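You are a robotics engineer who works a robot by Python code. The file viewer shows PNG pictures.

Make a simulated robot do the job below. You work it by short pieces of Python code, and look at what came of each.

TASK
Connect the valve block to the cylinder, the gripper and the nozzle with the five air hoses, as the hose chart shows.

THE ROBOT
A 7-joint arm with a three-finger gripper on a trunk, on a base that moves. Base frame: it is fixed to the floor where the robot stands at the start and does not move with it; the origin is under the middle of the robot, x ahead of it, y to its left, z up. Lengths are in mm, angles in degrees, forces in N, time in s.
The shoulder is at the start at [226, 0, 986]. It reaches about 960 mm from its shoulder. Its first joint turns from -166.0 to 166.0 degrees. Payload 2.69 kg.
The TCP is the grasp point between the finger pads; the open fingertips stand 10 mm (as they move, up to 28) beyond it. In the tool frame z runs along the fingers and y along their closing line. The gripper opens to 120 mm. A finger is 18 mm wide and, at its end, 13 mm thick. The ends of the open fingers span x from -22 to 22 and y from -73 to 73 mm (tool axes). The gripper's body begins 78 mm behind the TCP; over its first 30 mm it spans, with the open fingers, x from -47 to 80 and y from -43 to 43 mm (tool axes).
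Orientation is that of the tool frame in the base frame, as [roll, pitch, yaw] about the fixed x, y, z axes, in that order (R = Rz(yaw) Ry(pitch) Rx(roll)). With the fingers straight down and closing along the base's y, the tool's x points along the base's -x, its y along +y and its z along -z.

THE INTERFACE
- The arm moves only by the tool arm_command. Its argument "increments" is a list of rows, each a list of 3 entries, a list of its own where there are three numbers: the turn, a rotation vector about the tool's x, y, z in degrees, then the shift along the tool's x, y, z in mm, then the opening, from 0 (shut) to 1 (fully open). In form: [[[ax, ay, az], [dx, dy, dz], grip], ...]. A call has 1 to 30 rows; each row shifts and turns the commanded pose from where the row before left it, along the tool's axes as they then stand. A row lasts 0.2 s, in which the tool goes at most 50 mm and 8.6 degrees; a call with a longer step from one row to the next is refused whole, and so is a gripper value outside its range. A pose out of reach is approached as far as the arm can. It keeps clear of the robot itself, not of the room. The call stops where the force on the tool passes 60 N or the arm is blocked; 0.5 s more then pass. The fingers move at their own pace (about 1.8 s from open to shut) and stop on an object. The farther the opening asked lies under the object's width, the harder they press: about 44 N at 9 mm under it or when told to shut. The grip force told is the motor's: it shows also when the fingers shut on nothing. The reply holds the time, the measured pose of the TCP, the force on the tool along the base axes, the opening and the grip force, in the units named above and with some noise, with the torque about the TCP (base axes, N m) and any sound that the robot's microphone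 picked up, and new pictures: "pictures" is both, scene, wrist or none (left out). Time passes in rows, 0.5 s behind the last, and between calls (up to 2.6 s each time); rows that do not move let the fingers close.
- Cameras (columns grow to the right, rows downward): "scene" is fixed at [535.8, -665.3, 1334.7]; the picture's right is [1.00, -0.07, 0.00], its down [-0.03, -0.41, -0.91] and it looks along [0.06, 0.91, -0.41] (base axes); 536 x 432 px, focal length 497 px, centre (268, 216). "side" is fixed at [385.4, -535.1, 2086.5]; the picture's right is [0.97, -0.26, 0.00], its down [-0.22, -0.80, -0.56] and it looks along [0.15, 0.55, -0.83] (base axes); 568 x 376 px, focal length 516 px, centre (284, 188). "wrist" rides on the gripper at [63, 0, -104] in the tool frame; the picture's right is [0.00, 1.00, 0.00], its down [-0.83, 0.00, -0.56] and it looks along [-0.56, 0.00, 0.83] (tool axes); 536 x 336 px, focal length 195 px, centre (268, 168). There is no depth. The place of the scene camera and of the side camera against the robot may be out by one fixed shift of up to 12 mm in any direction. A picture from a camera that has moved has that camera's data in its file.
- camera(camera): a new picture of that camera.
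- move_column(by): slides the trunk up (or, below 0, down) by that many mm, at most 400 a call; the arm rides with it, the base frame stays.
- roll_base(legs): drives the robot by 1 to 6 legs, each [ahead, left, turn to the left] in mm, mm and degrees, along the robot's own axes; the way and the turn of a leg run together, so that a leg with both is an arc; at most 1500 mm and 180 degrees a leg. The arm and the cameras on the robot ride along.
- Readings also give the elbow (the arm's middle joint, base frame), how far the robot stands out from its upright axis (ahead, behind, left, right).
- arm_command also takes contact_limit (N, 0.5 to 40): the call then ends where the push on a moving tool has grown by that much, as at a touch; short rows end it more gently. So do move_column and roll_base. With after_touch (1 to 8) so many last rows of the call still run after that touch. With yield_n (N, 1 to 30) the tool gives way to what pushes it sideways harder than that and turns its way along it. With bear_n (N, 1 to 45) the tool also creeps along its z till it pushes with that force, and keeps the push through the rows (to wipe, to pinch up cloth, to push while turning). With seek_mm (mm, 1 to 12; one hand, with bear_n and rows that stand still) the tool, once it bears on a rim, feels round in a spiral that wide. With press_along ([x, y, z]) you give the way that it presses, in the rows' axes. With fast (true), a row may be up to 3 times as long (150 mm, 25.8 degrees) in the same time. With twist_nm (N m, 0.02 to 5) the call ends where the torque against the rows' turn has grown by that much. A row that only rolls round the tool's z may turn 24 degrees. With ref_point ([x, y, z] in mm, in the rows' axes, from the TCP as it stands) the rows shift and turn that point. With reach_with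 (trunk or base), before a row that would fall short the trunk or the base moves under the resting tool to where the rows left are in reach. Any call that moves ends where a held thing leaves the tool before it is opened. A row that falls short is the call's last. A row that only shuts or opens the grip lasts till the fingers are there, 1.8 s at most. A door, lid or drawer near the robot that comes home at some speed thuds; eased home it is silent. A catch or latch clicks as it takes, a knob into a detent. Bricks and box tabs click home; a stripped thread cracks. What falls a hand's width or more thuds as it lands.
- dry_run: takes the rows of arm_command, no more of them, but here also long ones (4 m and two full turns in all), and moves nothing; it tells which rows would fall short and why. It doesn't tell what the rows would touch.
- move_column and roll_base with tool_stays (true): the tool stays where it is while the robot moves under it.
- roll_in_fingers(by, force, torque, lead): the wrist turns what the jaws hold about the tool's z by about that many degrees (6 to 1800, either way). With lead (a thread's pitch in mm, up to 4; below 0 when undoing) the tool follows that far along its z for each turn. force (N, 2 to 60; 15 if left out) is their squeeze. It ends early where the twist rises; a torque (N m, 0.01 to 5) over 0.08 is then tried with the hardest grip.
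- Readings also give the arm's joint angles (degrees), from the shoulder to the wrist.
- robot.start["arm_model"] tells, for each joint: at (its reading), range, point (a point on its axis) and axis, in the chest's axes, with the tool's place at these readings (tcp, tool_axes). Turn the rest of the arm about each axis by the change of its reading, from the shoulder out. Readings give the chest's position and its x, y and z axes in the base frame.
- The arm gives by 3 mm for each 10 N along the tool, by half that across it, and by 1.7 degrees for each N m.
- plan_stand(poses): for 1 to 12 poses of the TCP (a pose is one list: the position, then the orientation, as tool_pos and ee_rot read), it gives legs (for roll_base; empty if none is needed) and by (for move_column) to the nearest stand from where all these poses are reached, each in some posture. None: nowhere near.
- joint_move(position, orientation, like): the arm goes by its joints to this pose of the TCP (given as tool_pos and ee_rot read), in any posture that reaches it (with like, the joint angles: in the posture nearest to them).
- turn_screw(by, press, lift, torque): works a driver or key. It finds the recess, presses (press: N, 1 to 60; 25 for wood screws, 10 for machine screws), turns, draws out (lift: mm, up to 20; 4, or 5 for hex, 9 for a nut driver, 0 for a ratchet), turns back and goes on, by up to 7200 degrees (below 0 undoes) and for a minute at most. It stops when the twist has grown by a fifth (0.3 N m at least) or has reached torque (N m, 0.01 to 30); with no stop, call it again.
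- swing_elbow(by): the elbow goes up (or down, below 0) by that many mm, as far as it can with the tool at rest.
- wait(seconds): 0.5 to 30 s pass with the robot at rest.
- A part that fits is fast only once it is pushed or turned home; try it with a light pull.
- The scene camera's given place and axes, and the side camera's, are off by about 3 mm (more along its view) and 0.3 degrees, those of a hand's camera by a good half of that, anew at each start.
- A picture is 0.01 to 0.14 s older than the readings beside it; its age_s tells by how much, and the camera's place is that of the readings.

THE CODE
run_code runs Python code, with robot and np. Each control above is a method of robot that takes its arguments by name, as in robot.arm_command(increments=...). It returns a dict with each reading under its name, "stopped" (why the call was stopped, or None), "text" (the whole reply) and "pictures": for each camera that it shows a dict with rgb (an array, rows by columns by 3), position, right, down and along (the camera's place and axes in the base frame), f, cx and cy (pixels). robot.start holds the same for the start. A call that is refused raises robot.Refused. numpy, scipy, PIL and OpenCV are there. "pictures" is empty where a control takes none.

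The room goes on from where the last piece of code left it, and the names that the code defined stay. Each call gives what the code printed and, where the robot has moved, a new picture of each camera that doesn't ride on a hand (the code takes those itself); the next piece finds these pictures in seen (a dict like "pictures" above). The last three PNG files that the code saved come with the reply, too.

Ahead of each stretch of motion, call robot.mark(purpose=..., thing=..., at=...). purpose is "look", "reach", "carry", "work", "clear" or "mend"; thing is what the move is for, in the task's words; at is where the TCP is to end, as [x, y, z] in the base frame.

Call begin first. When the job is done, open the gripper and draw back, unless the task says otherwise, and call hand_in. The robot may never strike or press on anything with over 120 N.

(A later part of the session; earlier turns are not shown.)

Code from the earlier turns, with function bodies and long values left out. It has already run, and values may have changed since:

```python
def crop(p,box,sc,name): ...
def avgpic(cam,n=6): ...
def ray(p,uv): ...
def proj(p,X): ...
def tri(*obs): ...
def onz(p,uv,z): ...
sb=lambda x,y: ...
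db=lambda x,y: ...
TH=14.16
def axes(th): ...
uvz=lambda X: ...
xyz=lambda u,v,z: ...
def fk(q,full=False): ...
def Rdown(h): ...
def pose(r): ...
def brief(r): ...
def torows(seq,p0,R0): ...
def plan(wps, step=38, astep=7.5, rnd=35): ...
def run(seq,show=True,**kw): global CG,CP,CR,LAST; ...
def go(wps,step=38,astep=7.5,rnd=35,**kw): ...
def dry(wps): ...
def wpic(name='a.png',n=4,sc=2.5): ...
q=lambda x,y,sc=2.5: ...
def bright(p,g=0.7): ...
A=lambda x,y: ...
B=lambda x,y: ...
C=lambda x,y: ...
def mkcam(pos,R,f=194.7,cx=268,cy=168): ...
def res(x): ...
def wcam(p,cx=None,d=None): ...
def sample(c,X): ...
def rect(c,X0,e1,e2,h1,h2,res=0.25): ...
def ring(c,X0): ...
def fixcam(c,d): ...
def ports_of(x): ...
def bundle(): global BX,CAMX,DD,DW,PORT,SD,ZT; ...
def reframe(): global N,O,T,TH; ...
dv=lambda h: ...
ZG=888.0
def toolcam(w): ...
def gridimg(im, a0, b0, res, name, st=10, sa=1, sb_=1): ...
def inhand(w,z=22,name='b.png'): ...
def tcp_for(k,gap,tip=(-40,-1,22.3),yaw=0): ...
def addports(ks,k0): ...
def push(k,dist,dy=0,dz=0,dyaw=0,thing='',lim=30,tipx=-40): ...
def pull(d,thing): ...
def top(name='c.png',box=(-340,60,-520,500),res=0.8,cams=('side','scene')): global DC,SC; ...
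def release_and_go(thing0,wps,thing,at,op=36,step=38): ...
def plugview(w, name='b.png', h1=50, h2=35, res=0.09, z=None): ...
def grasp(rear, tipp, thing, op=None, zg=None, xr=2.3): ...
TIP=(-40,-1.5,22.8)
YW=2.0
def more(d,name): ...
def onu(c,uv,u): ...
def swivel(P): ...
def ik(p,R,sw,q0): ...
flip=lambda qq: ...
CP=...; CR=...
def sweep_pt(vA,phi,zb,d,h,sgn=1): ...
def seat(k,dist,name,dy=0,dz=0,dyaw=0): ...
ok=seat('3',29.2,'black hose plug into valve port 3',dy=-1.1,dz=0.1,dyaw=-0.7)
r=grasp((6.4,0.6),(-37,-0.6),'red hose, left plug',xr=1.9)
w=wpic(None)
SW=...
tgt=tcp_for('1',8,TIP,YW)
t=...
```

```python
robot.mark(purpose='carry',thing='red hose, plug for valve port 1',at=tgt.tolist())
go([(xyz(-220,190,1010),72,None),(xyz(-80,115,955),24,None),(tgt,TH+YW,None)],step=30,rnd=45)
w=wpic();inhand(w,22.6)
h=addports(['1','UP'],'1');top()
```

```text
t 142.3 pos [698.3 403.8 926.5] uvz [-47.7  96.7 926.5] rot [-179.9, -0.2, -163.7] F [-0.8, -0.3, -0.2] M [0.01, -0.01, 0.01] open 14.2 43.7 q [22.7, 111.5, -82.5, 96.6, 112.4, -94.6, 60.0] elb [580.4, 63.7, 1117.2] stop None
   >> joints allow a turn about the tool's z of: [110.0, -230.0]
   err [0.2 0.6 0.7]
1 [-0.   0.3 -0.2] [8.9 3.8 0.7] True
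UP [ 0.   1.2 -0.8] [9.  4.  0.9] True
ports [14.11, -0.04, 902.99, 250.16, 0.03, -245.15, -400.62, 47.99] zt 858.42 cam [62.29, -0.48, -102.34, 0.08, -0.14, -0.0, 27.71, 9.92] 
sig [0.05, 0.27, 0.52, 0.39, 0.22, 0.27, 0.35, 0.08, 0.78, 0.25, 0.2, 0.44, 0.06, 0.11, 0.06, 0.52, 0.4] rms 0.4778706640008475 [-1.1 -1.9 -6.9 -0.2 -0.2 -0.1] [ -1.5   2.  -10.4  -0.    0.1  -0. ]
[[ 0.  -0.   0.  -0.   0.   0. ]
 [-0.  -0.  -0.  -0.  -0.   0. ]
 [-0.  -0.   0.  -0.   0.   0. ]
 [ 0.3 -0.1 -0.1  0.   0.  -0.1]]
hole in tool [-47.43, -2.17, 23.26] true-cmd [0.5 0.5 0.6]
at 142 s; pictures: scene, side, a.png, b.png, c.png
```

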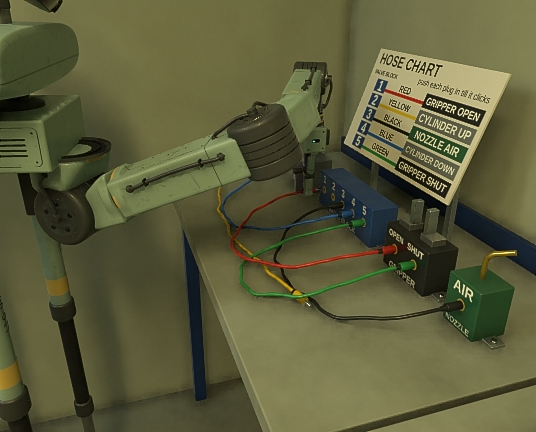

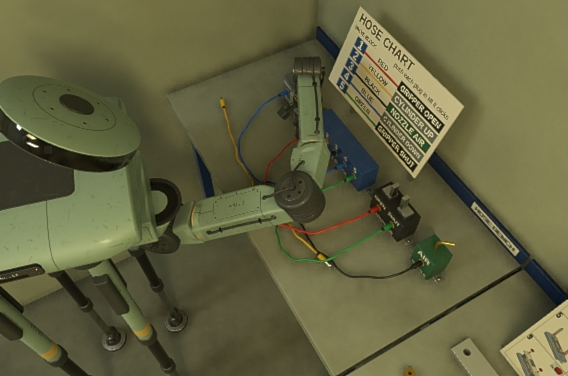

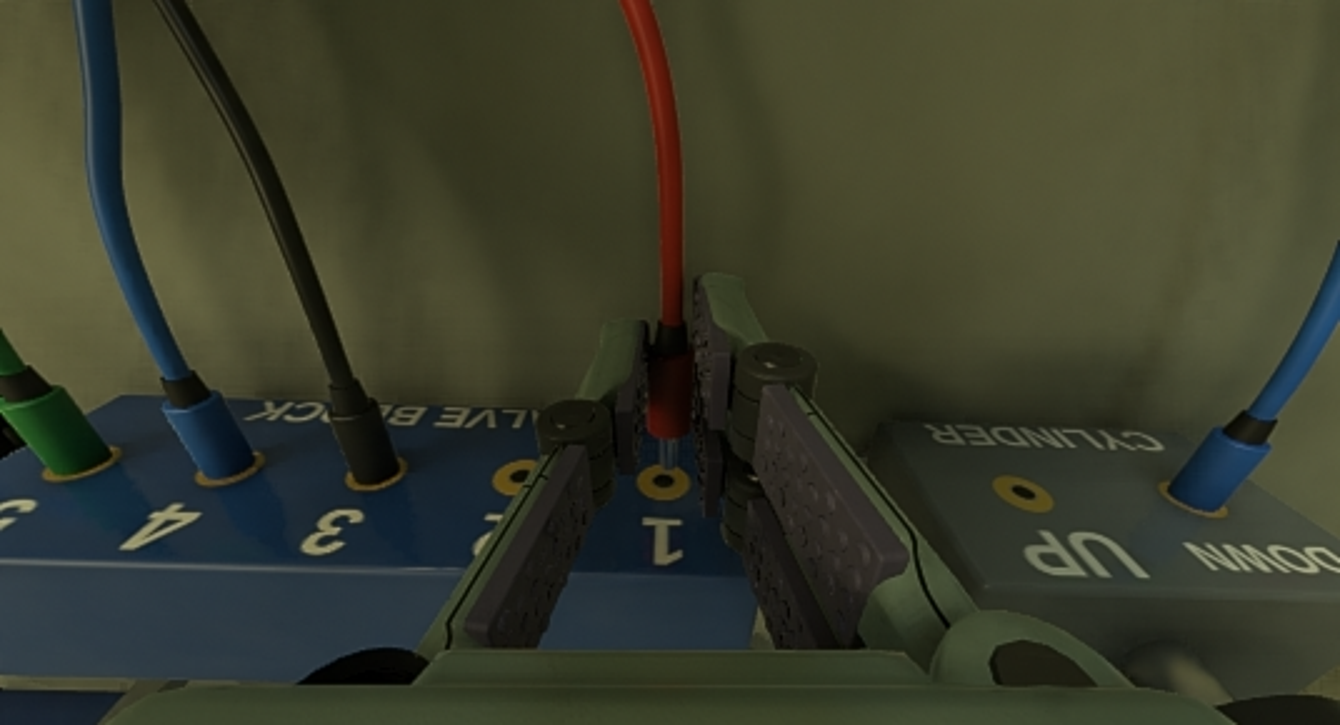

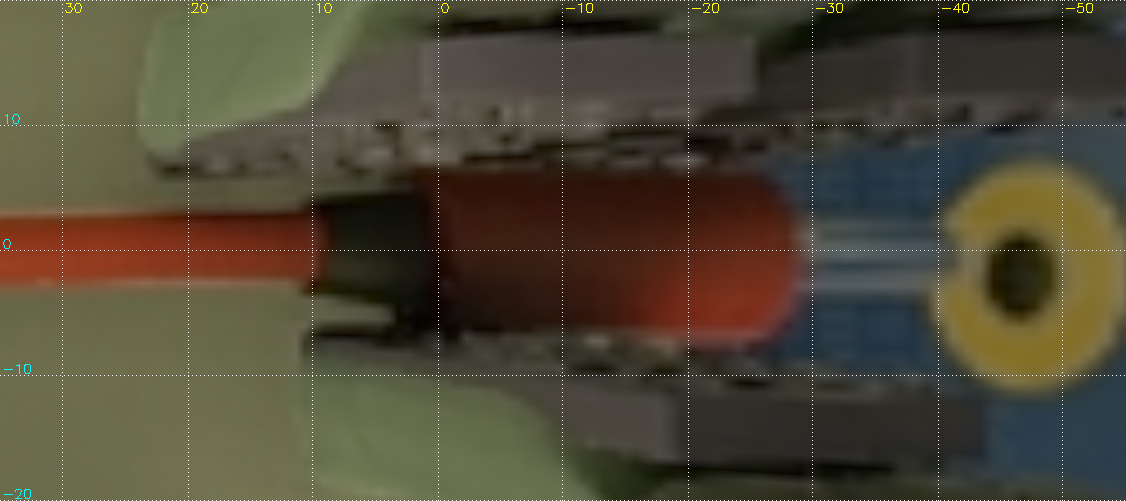

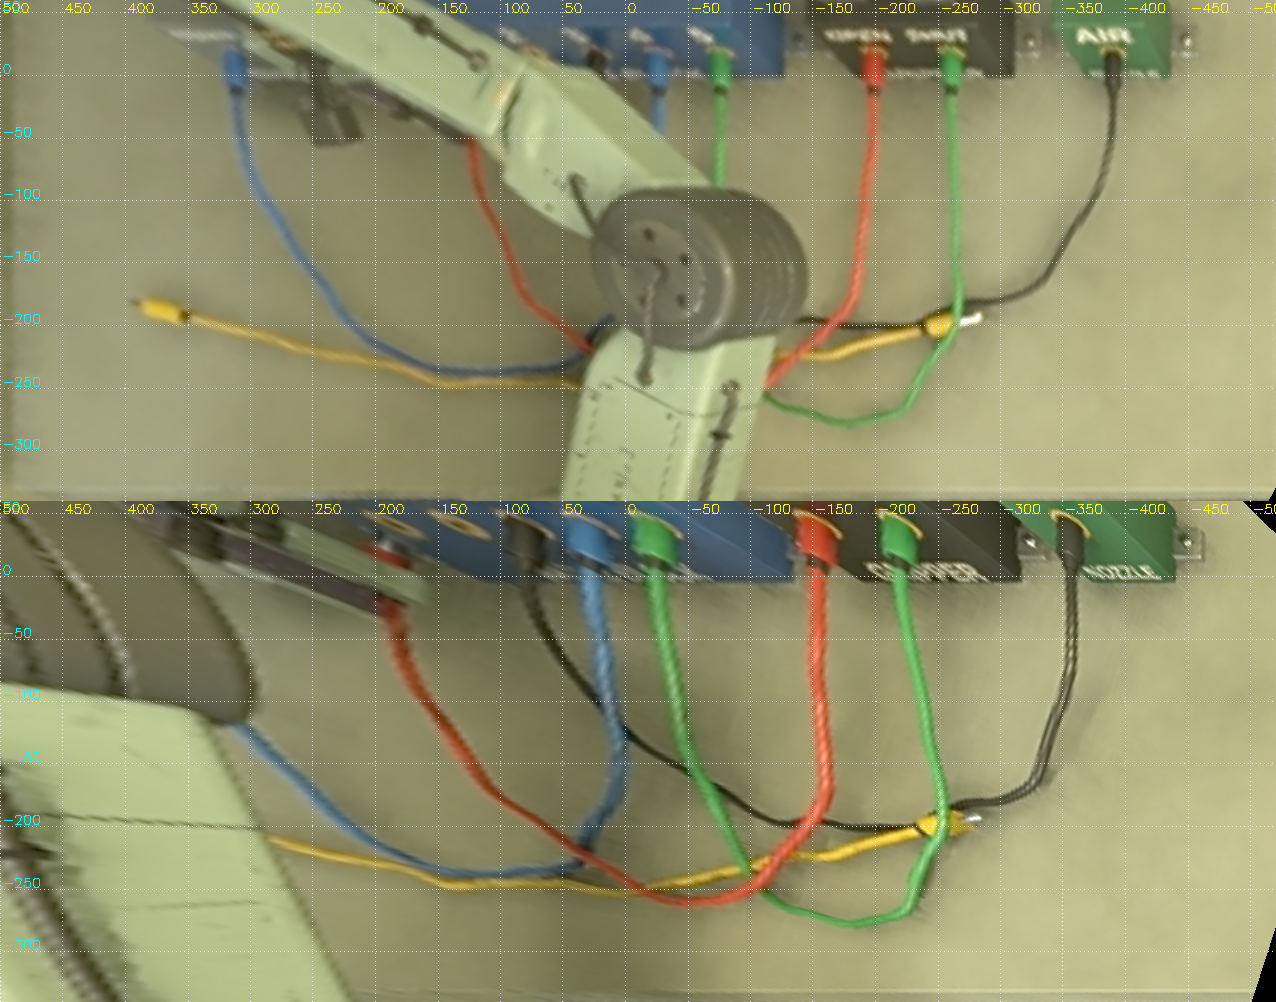

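```python
ok=seat('1',28.8,'red hose plug into valve port 1',dy=-1.1,dz=0.5,dyaw=-0.5);print(ok)
w=wpic(None);inhand(w,23);top();top('a.png',(-310,-130,-360,-30),0.3)
```

```text
t 144.4 pos [722.8 408.7 925.3] uvz [-22.7  95.4 925.3] rot [-179.9, -0.9, -164.1] F [-10.4, -3.0, -1.7] M [-0.09, 0.32, -0.05] open 14.2 44.0 q [19.9, 110.4, -83.8, 90.6, 111.3, -96.2, 57.0] elb [589.0, 76.4, 1114.4] stop None
   >> joints allow a turn about the tool's z of: [120.0, -230.0]
   >> heard: snap
   err [-3.5 -0.8  0. ]
t 144.9 pos [722.5 408.7 924.9] uvz [-23.   95.5 924.9] rot [-180.0, -0.2, -164.3] F [5.5, 2.7, -1.9] M [0.0, -0.01, 0.05] open 14.2 43.5 q [20.6, 110.9, -84.2, 91.8, 111.3, -94.9, 57.5] elb [586.2, 73.5, 1119.1] stop None
   >> joints allow a turn about the tool's z of: [120.0, -230.0]
   err [ 2.9  0.9 -0.4]
push 10.817603104448917 pull 5.992360533119288
True
at 145 s; pictures: scene, side, b.png, c.png, a.png
```

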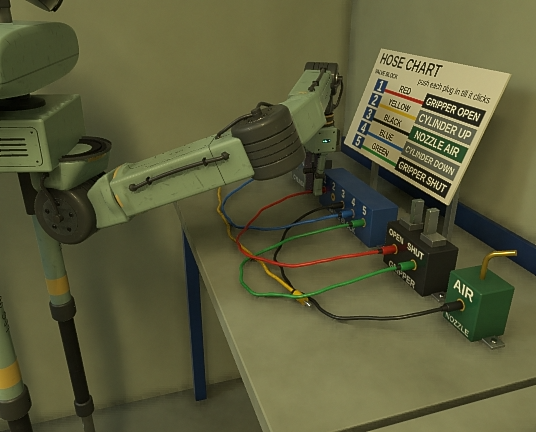

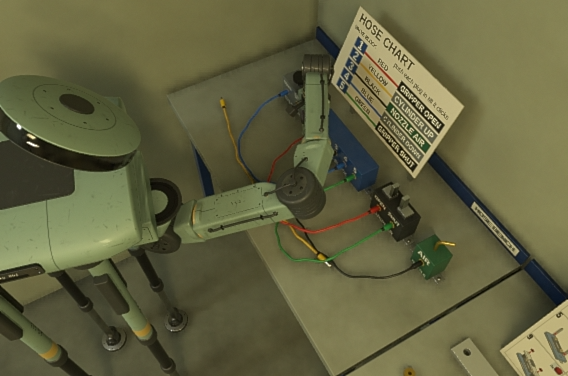

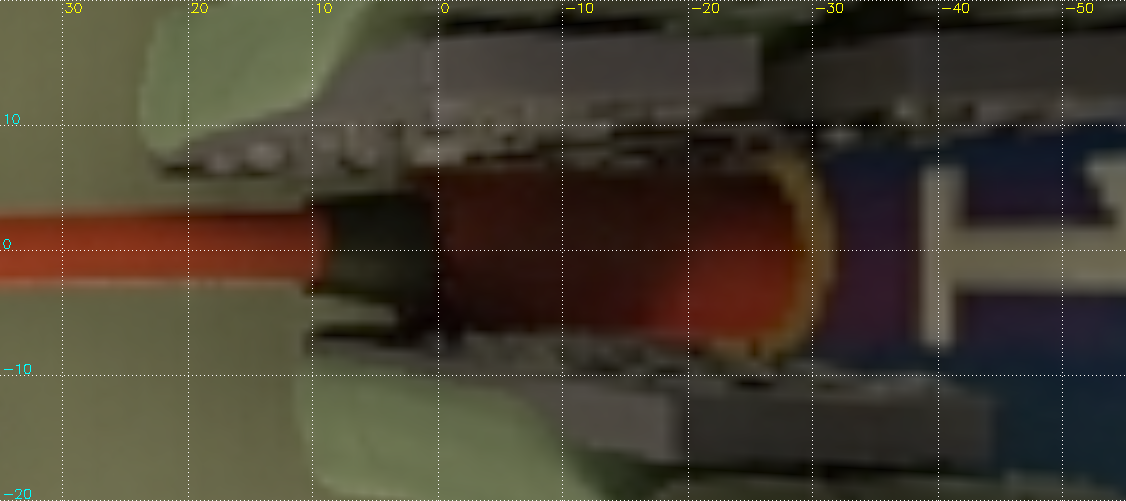

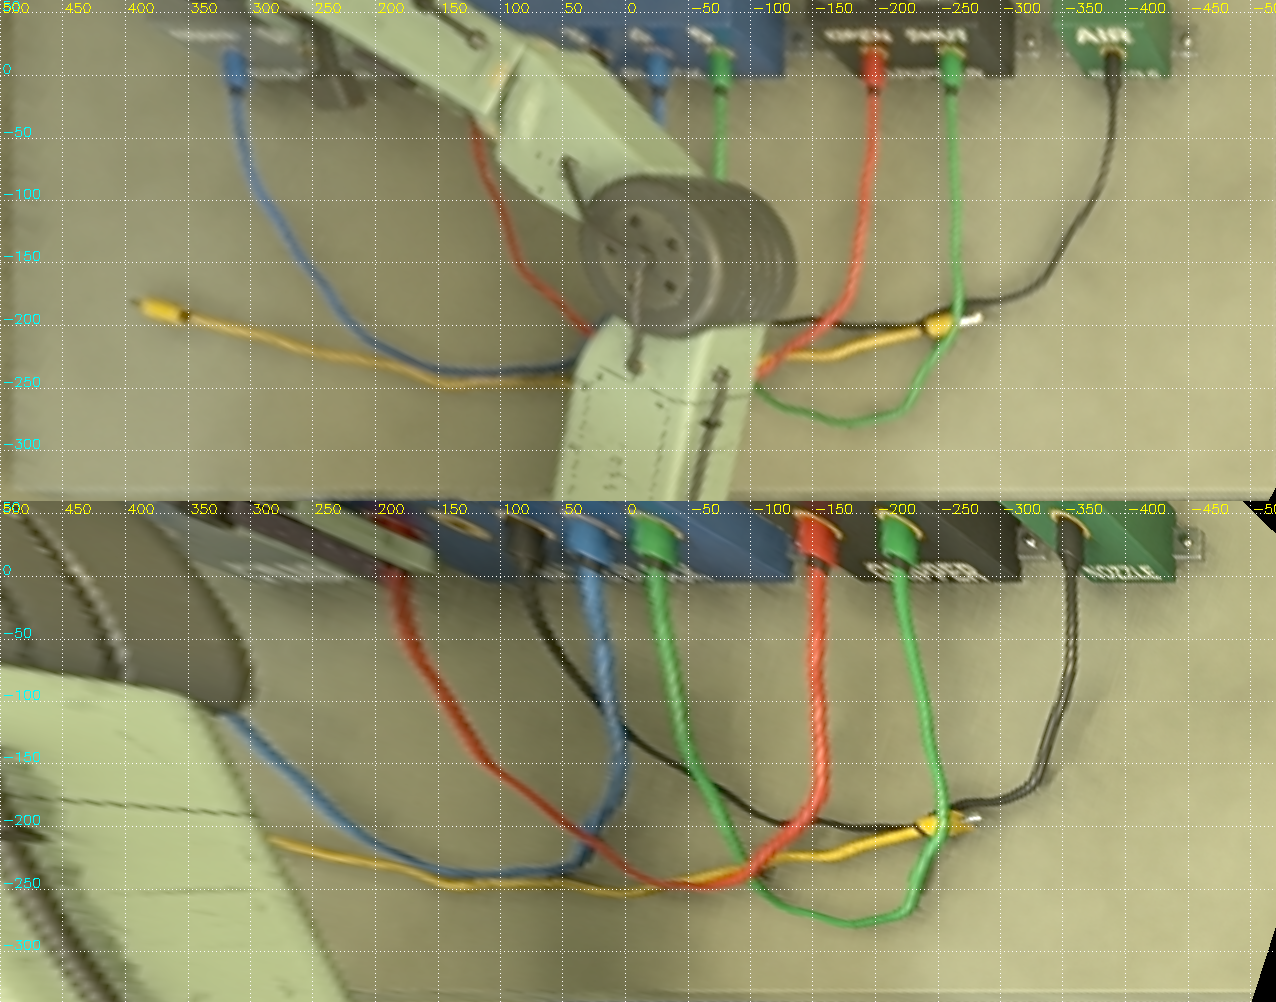

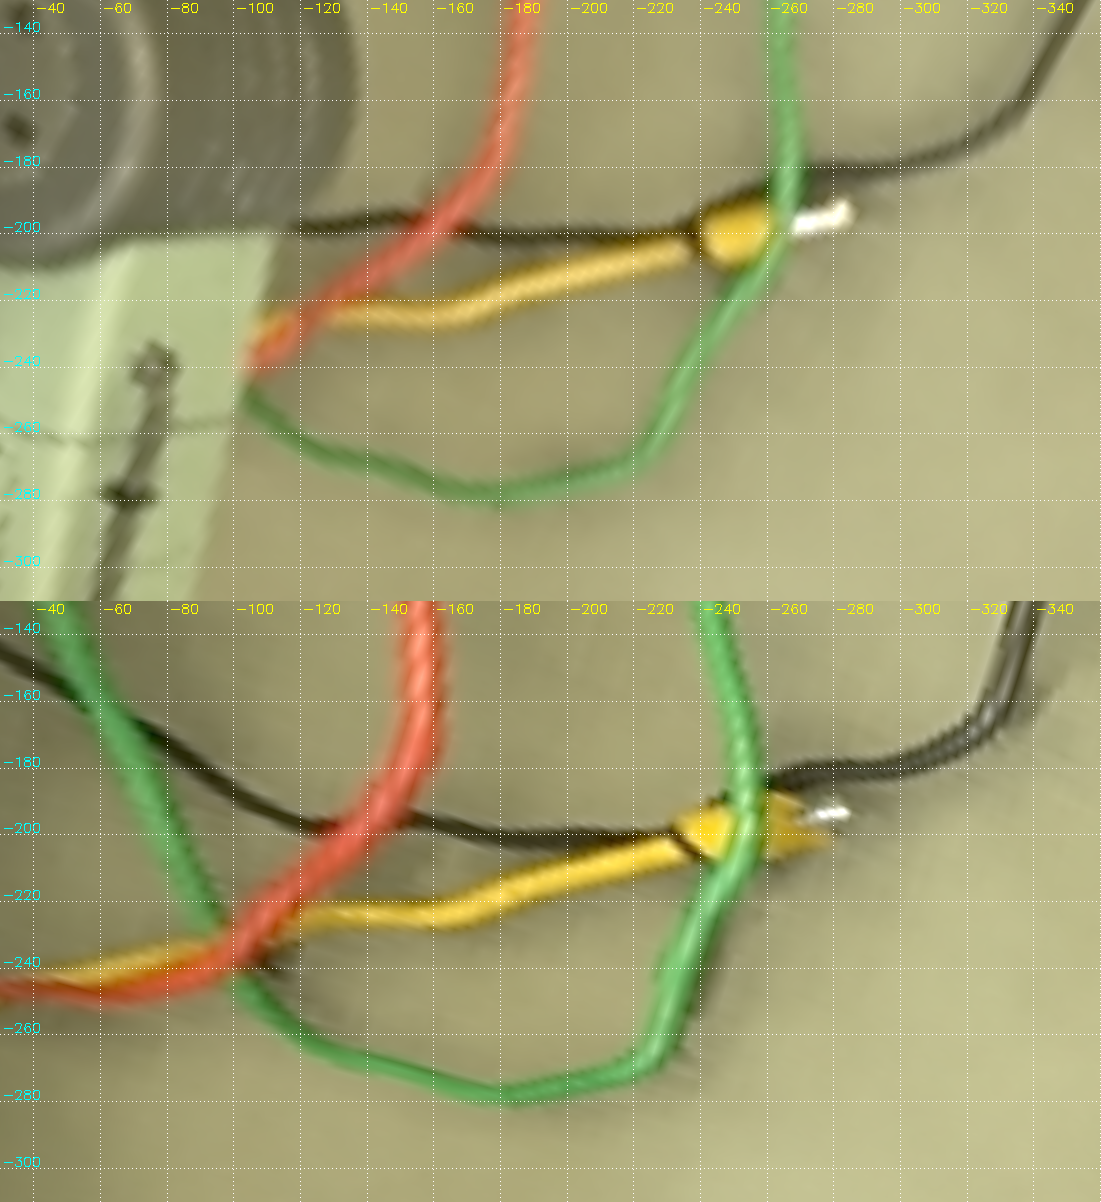

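```python
release_and_go('red hose',[(xyz(-160,315,960),78,28),(xyz(-190,363,921),93,28)],'yellow hose, left plug',xyz(-190,363,ZG),op=26)
w=wpic();plugview(w)
```

```text
t 150.3 pos [493.4 628.2 922.3] uvz [-191.6  364.2  922.3] rot [-179.9, -0.2, -86.9] F [-0.6, -1.0, -0.9] M [-0.01, -0.01, 0.01] open 26.5 0.1 q [-14.9, 108.1, -82.0, 92.2, 108.5, -97.1, 16.4] elb [581.7, 281.9, 1101.7] stop None
   >> joints allow a turn about the tool's z of: [160.0, -190.0]
   err [-1.9  0.8  1.3]
at 150 s; pictures: scene, side, a.png, b.png
```

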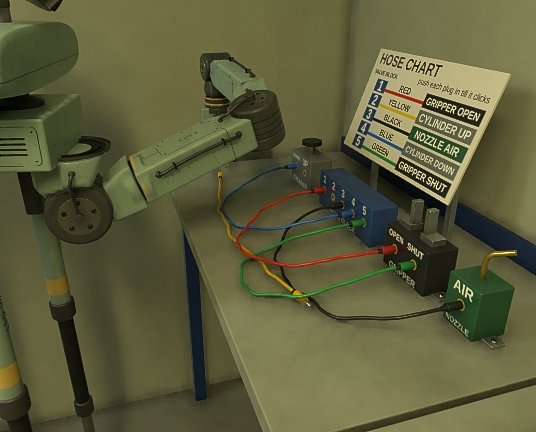

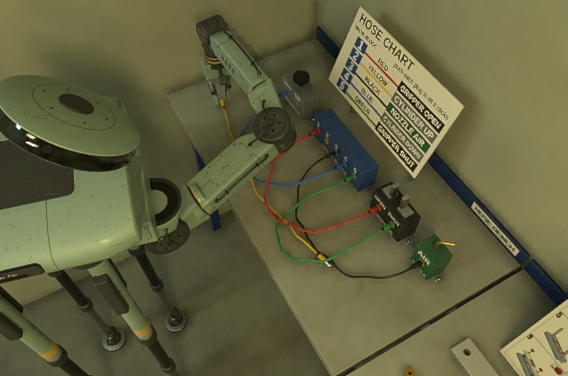

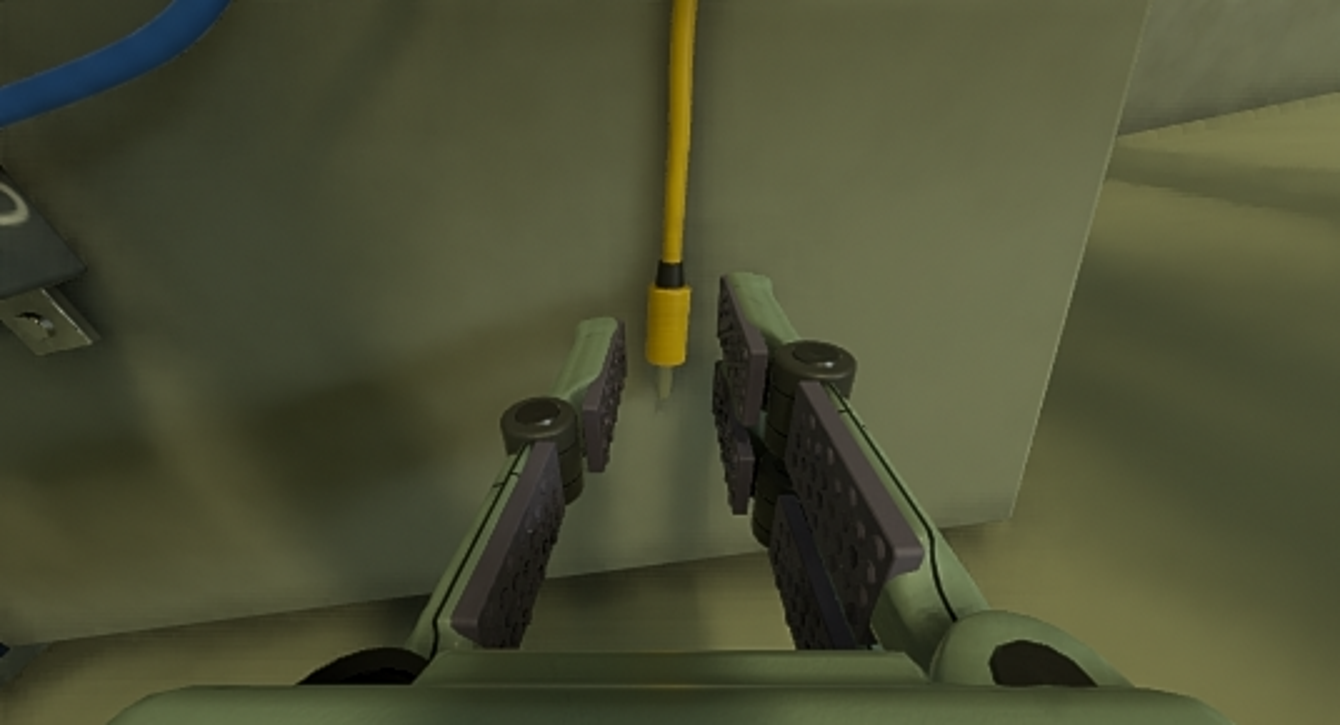

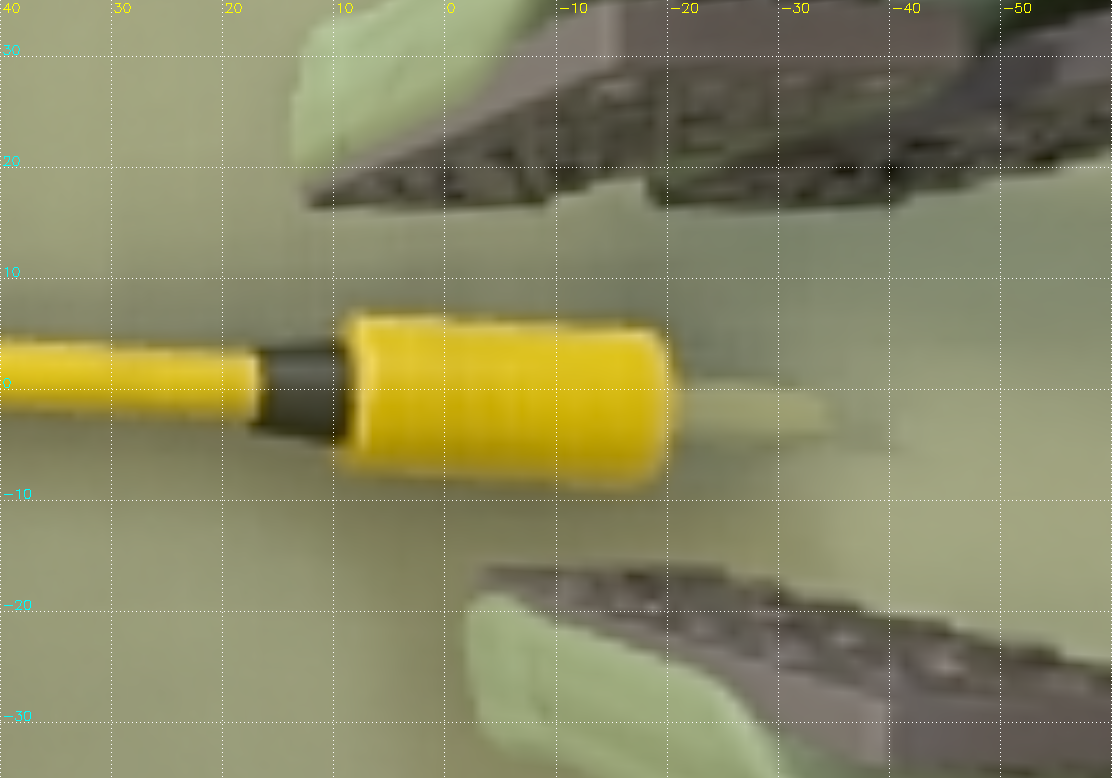

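```python
r=grasp((8.9,-0.4),(-35,-2.0),'yellow hose, left plug',xr=2.0)
w=wpic(None);inhand(w,22.7,'b.png')
tgt=tcp_for('UP',8,TIP,YW)
if 12.5<r['opening']<16.5:
    robot.mark(purpose='carry',thing='yellow hose, plug for CYLINDER UP',at=tgt.tolist())
    go([(xyz(-194,345,895),94,None),(xyz(-216,268,899),97,None)],step=18,rnd=10)
    top();top('a.png',(-310,-130,-400,-30),0.33)
```

```text
t 152.3 pos [495.2 621.1 889.5] uvz [-191.6  356.9  889.5] rot [-179.8, -0.2, -89.2] F [-0.8, -0.8, 0.5] M [-0.01, -0.01, -0.03] open 14.1 40.2 q [-13.4, 105.6, -83.7, 95.7, 106.1, -94.8, 19.8] elb [586.5, 275.0, 1084.1] stop None
   >> joints allow a turn about the tool's z of: [160.0, -190.0]
   err [-0.9  0.6  1.5]
t 154.4 pos [493.8 529.6 899.8] uvz [-215.3  268.5  899.8] rot [-179.8, -0.1, -82.9] F [0.3, -0.1, 0.4] M [0.02, 0.02, -0.02] open 14.1 43.4 q [1.0, 105.7, -77.5, 112.2, 109.2, -95.3, 16.7] elb [605.8, 189.0, 1090.5] stop None
   >> joints allow a turn about the tool's z of: [160.0, -190.0]
   err [0.5 0.7 0.8]
at 154 s; pictures: scene, side, b.png, c.png, a.png
```

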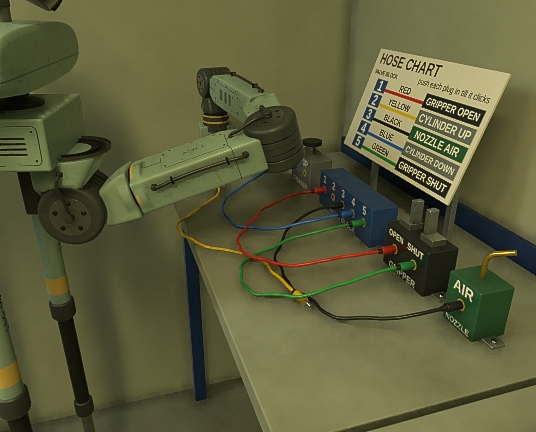

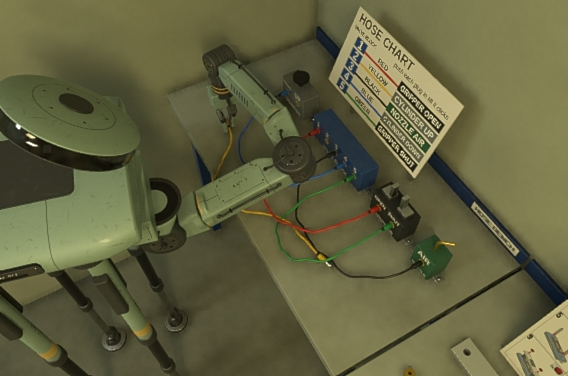

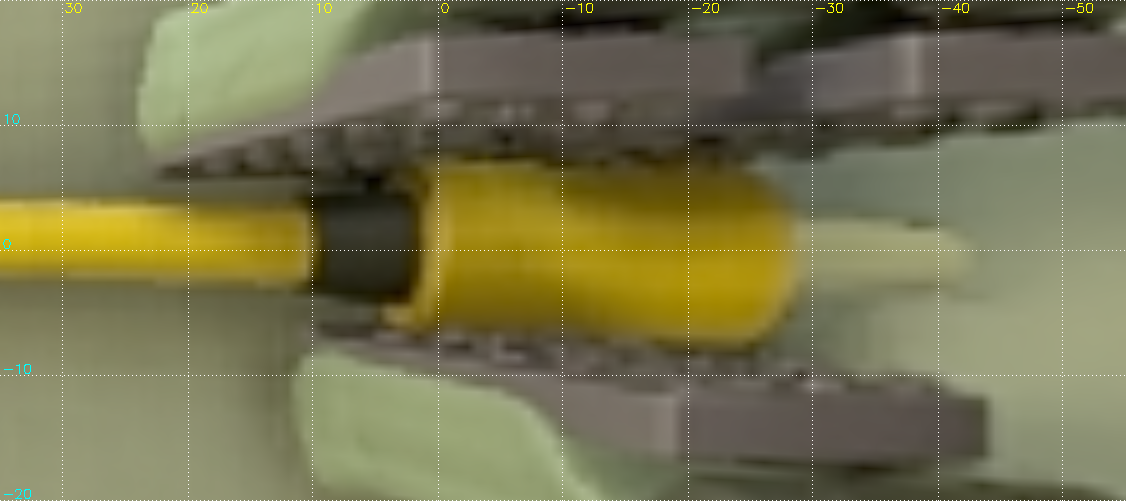

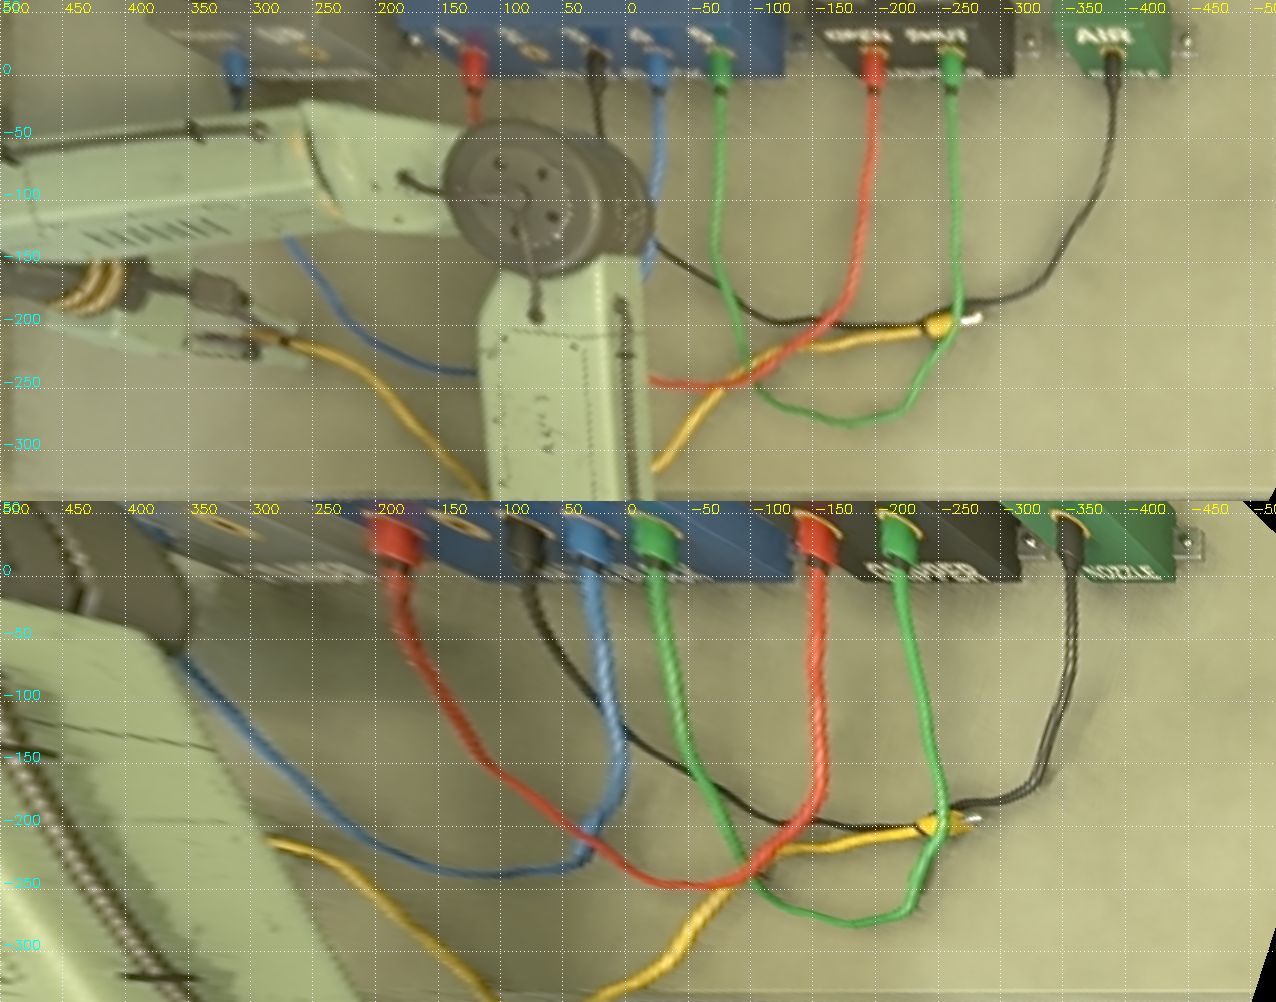

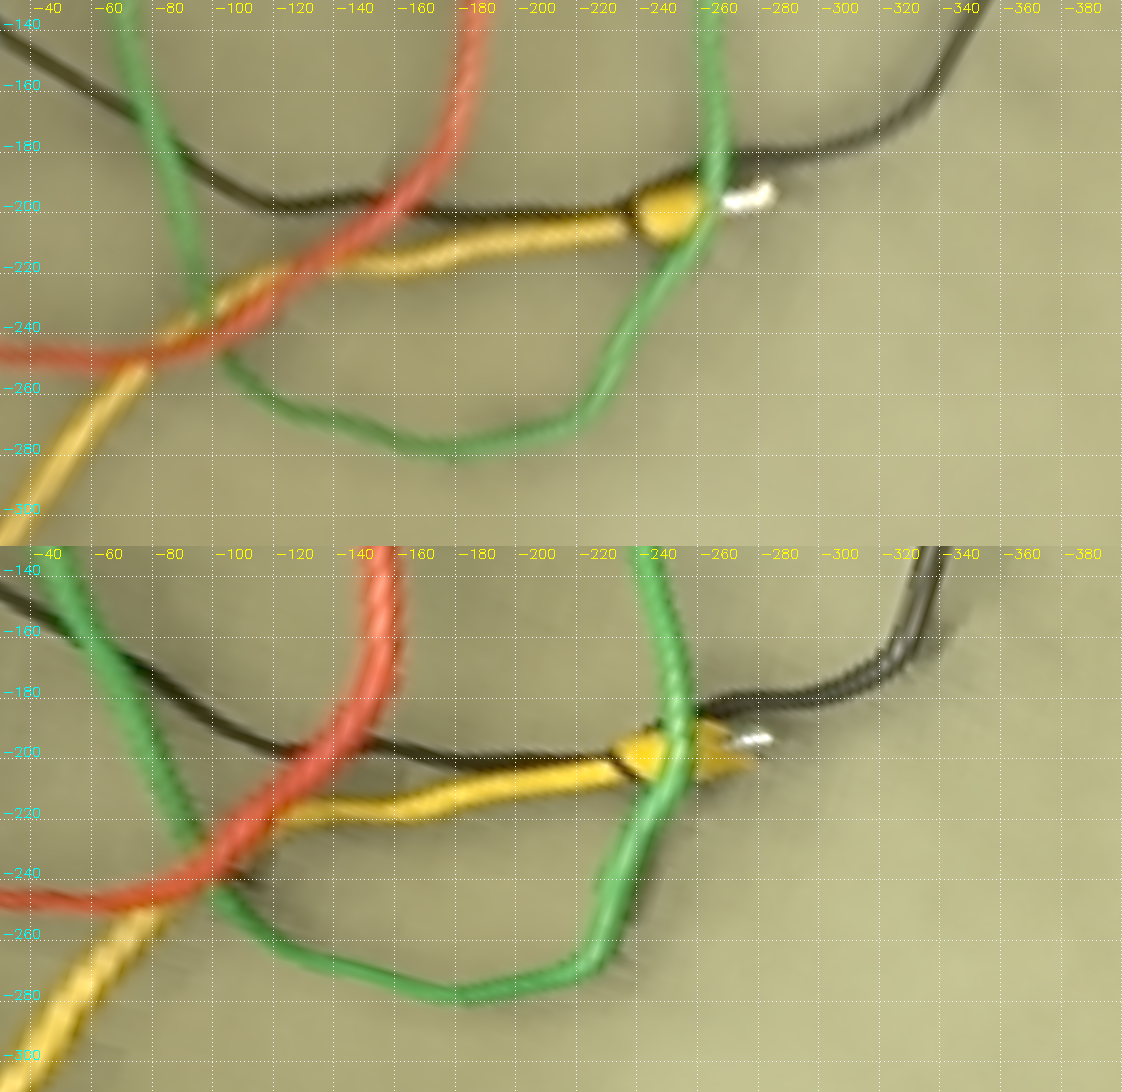

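```python
robot.mark(purpose='carry',thing='yellow hose, plug for CYLINDER UP',at=tgt.tolist())
tgt=tcp_for('UP',8,(-40,-1.0,23.2),1.5)
go([(xyz(-195,268,948),85,None),(xyz(-95,232,948),32,None),(tgt,TH+1.5,None)],step=28,rnd=25)
w=wpic();inhand(w,23.2)
h=addports(['UP','2'],'UP');top()
```

```text
t 157.4 pos [667.8 523.5 927.3] uvz [-48.  220.2 927.3] rot [-179.9, -0.1, -164.3] F [-1.2, 0.6, 0.9] M [0.0, 0.0, 0.01] open 14.1 43.5 q [3.9, 109.8, -84.6, 86.3, 109.6, -96.5, 68.6] elb [600.8, 173.6, 1114.0] stop None
   >> joints allow a turn about the tool's z of: [110.0, -240.0]
   err [-0.1  0.1  1.1]
UP [-0.  -0.5 -0.4] [9.1 3.9 0.8] True
2 [ 0.  -1.9 -1. ] [9.1 3.8 0.9] True
ports [14.12, -0.1, 903.05, 250.01, -0.04, -245.15, -400.59, 47.98] zt 858.47 cam [62.27, -0.51, -102.36, 0.08, -0.14, -0.02, 27.71, 9.92] 
sig [0.05, 0.25, 0.51, 0.33, 0.22, 0.27, 0.34, 0.07, 0.78, 0.25, 0.19, 0.44, 0.06, 0.11, 0.06, 0.52, 0.4] rms 0.46823375472470546 [-1.  -1.8 -7.  -0.2 -0.2 -0.1] [ -1.4   2.2 -10.5  -0.1   0.1  -0. ]
[[-0.  -0.   0.  -0.  -0.  -0. ]
 [ 0.  -0.   0.   0.  -0.   0. ]
 [ 0.  -0.   0.   0.   0.  -0. ]
 [ 0.2  0.3 -0.  -0.  -0.   0.1]]
hole in tool [-47.62, -1.83, 24.14] true-cmd [0.2 0.4 1.1]
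at 157 s; pictures: scene, side, a.png, b.png, c.png
```

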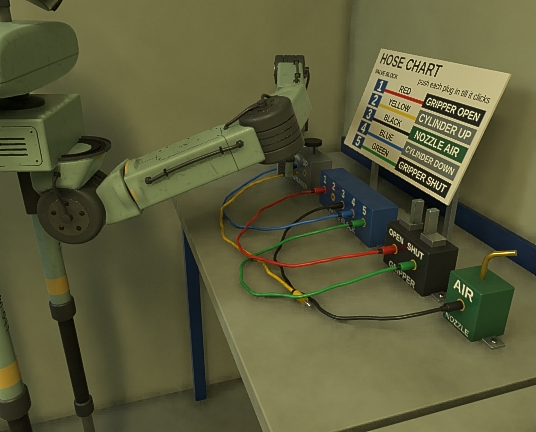

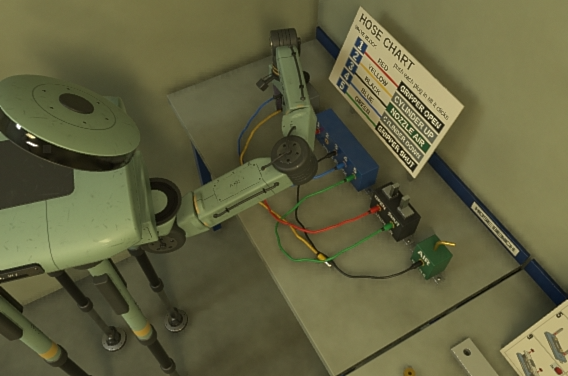

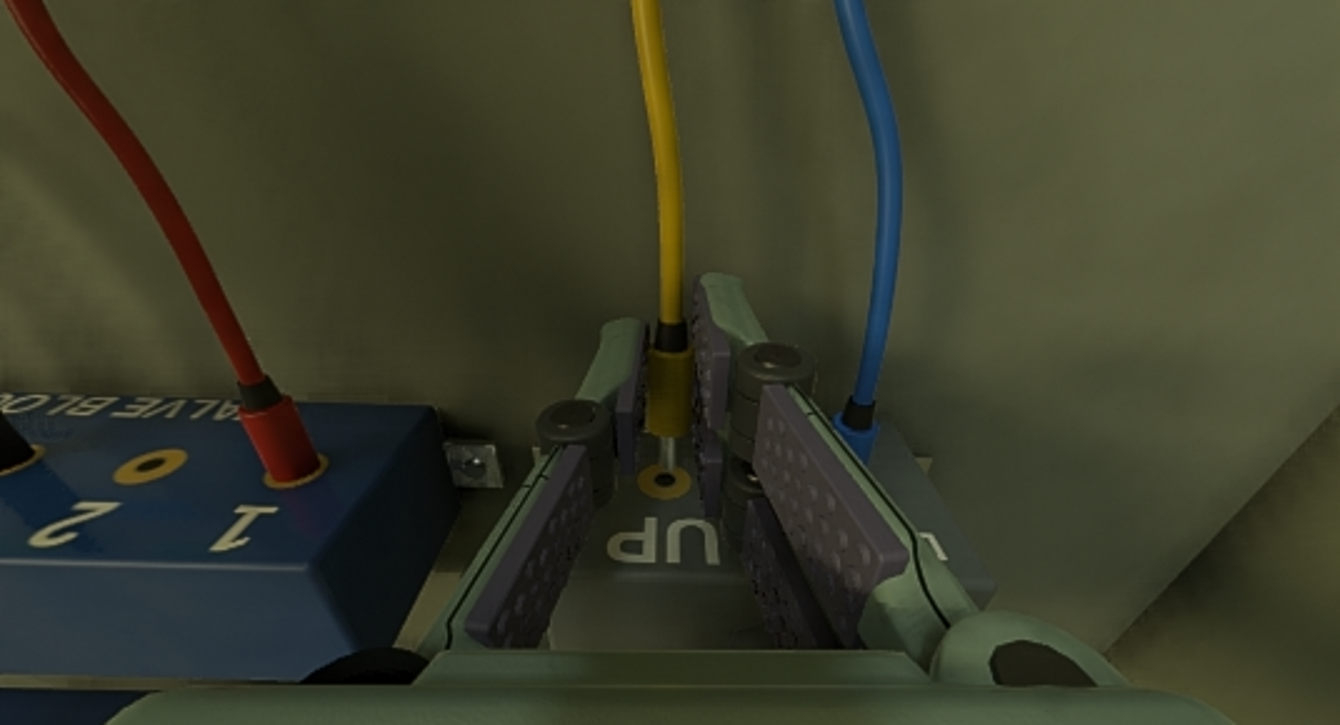

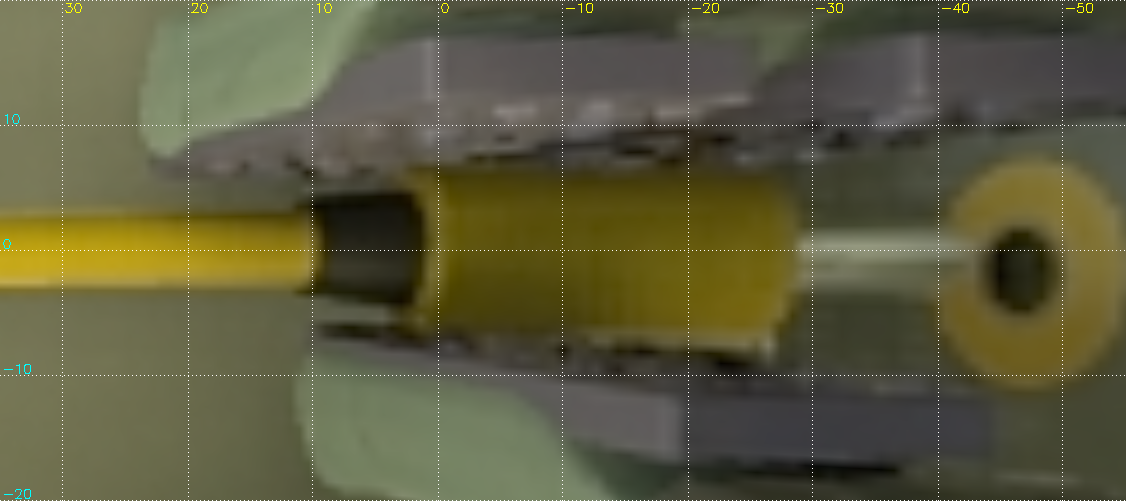

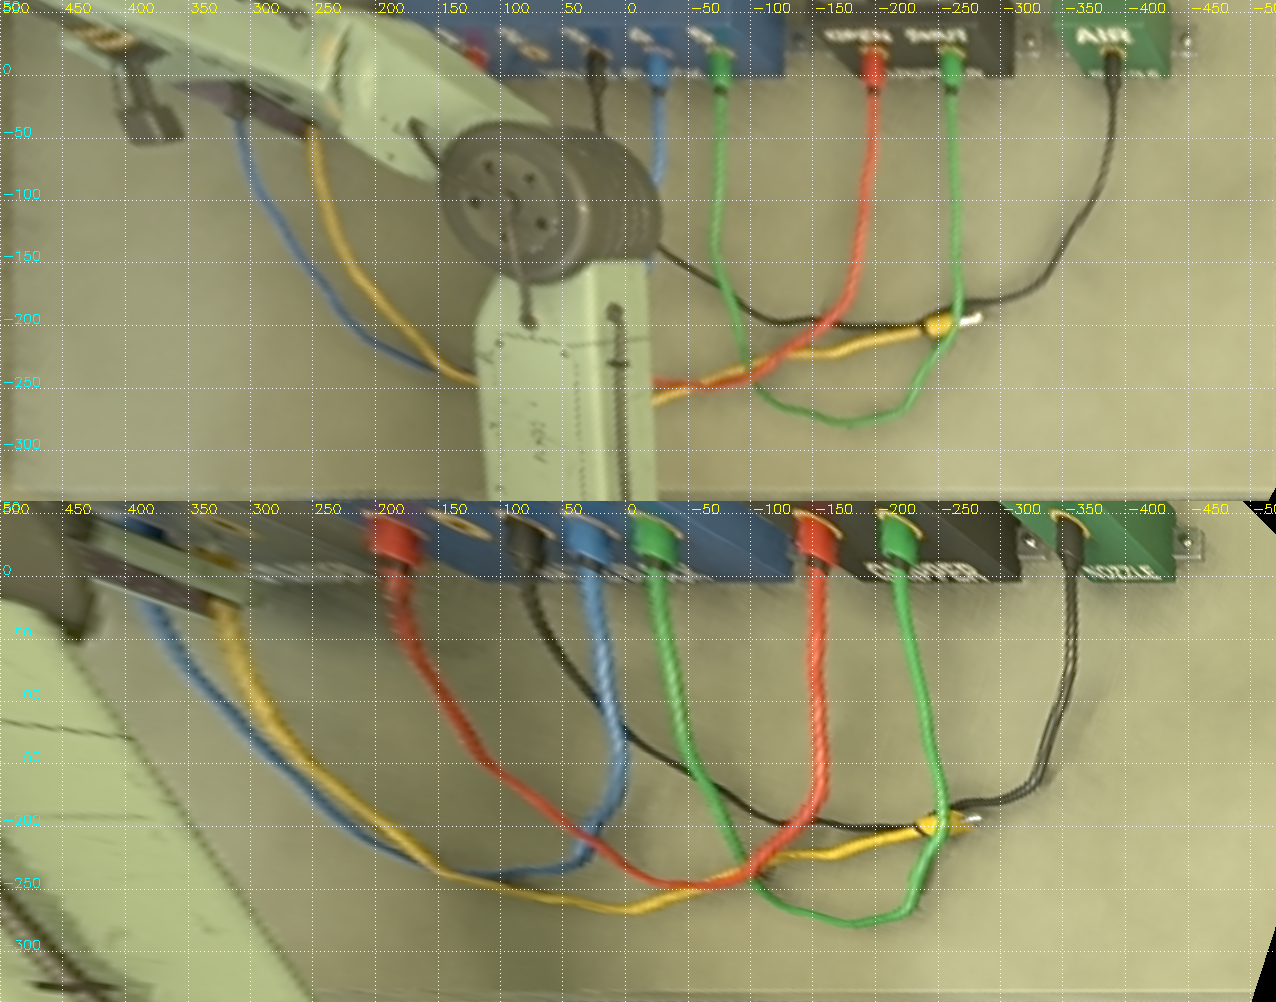

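```python
ok=seat('UP',29.6,'yellow hose plug into CYLINDER UP',dy=-0.6,dz=0.4);print(ok)
w=wpic(None);inhand(w,23);top();top('a.png',(-310,-130,-400,-30),0.33)
```

```text
t 159.5 pos [680.1 527.9 925. ] uvz [-34.9 221.5 925. ] rot [-179.7, -1.8, -163.8] F [0.7, 0.2, 0.7] M [0.0, 0.02, 0.04] open 14.1 43.9 q [2.3, 108.5, -84.8, 82.1, 109.3, -98.4, 65.9] elb [604.1, 182.2, 1104.8] stop stopped in row 8: the force on the tool changed by as much as was asked; the commanded pose now lies on the row's line, as far along as the tool got
   >> joints allow a turn about the tool's z of: [110.0, -240.0]
   >> stopped in row 8: the force on the tool changed by as much as was asked; the commanded pose now lies on the row's line, as far along as the tool got
   err [0. 0. 0.]
False
at 159 s; pictures: scene, side, b.png, c.png, a.png
```

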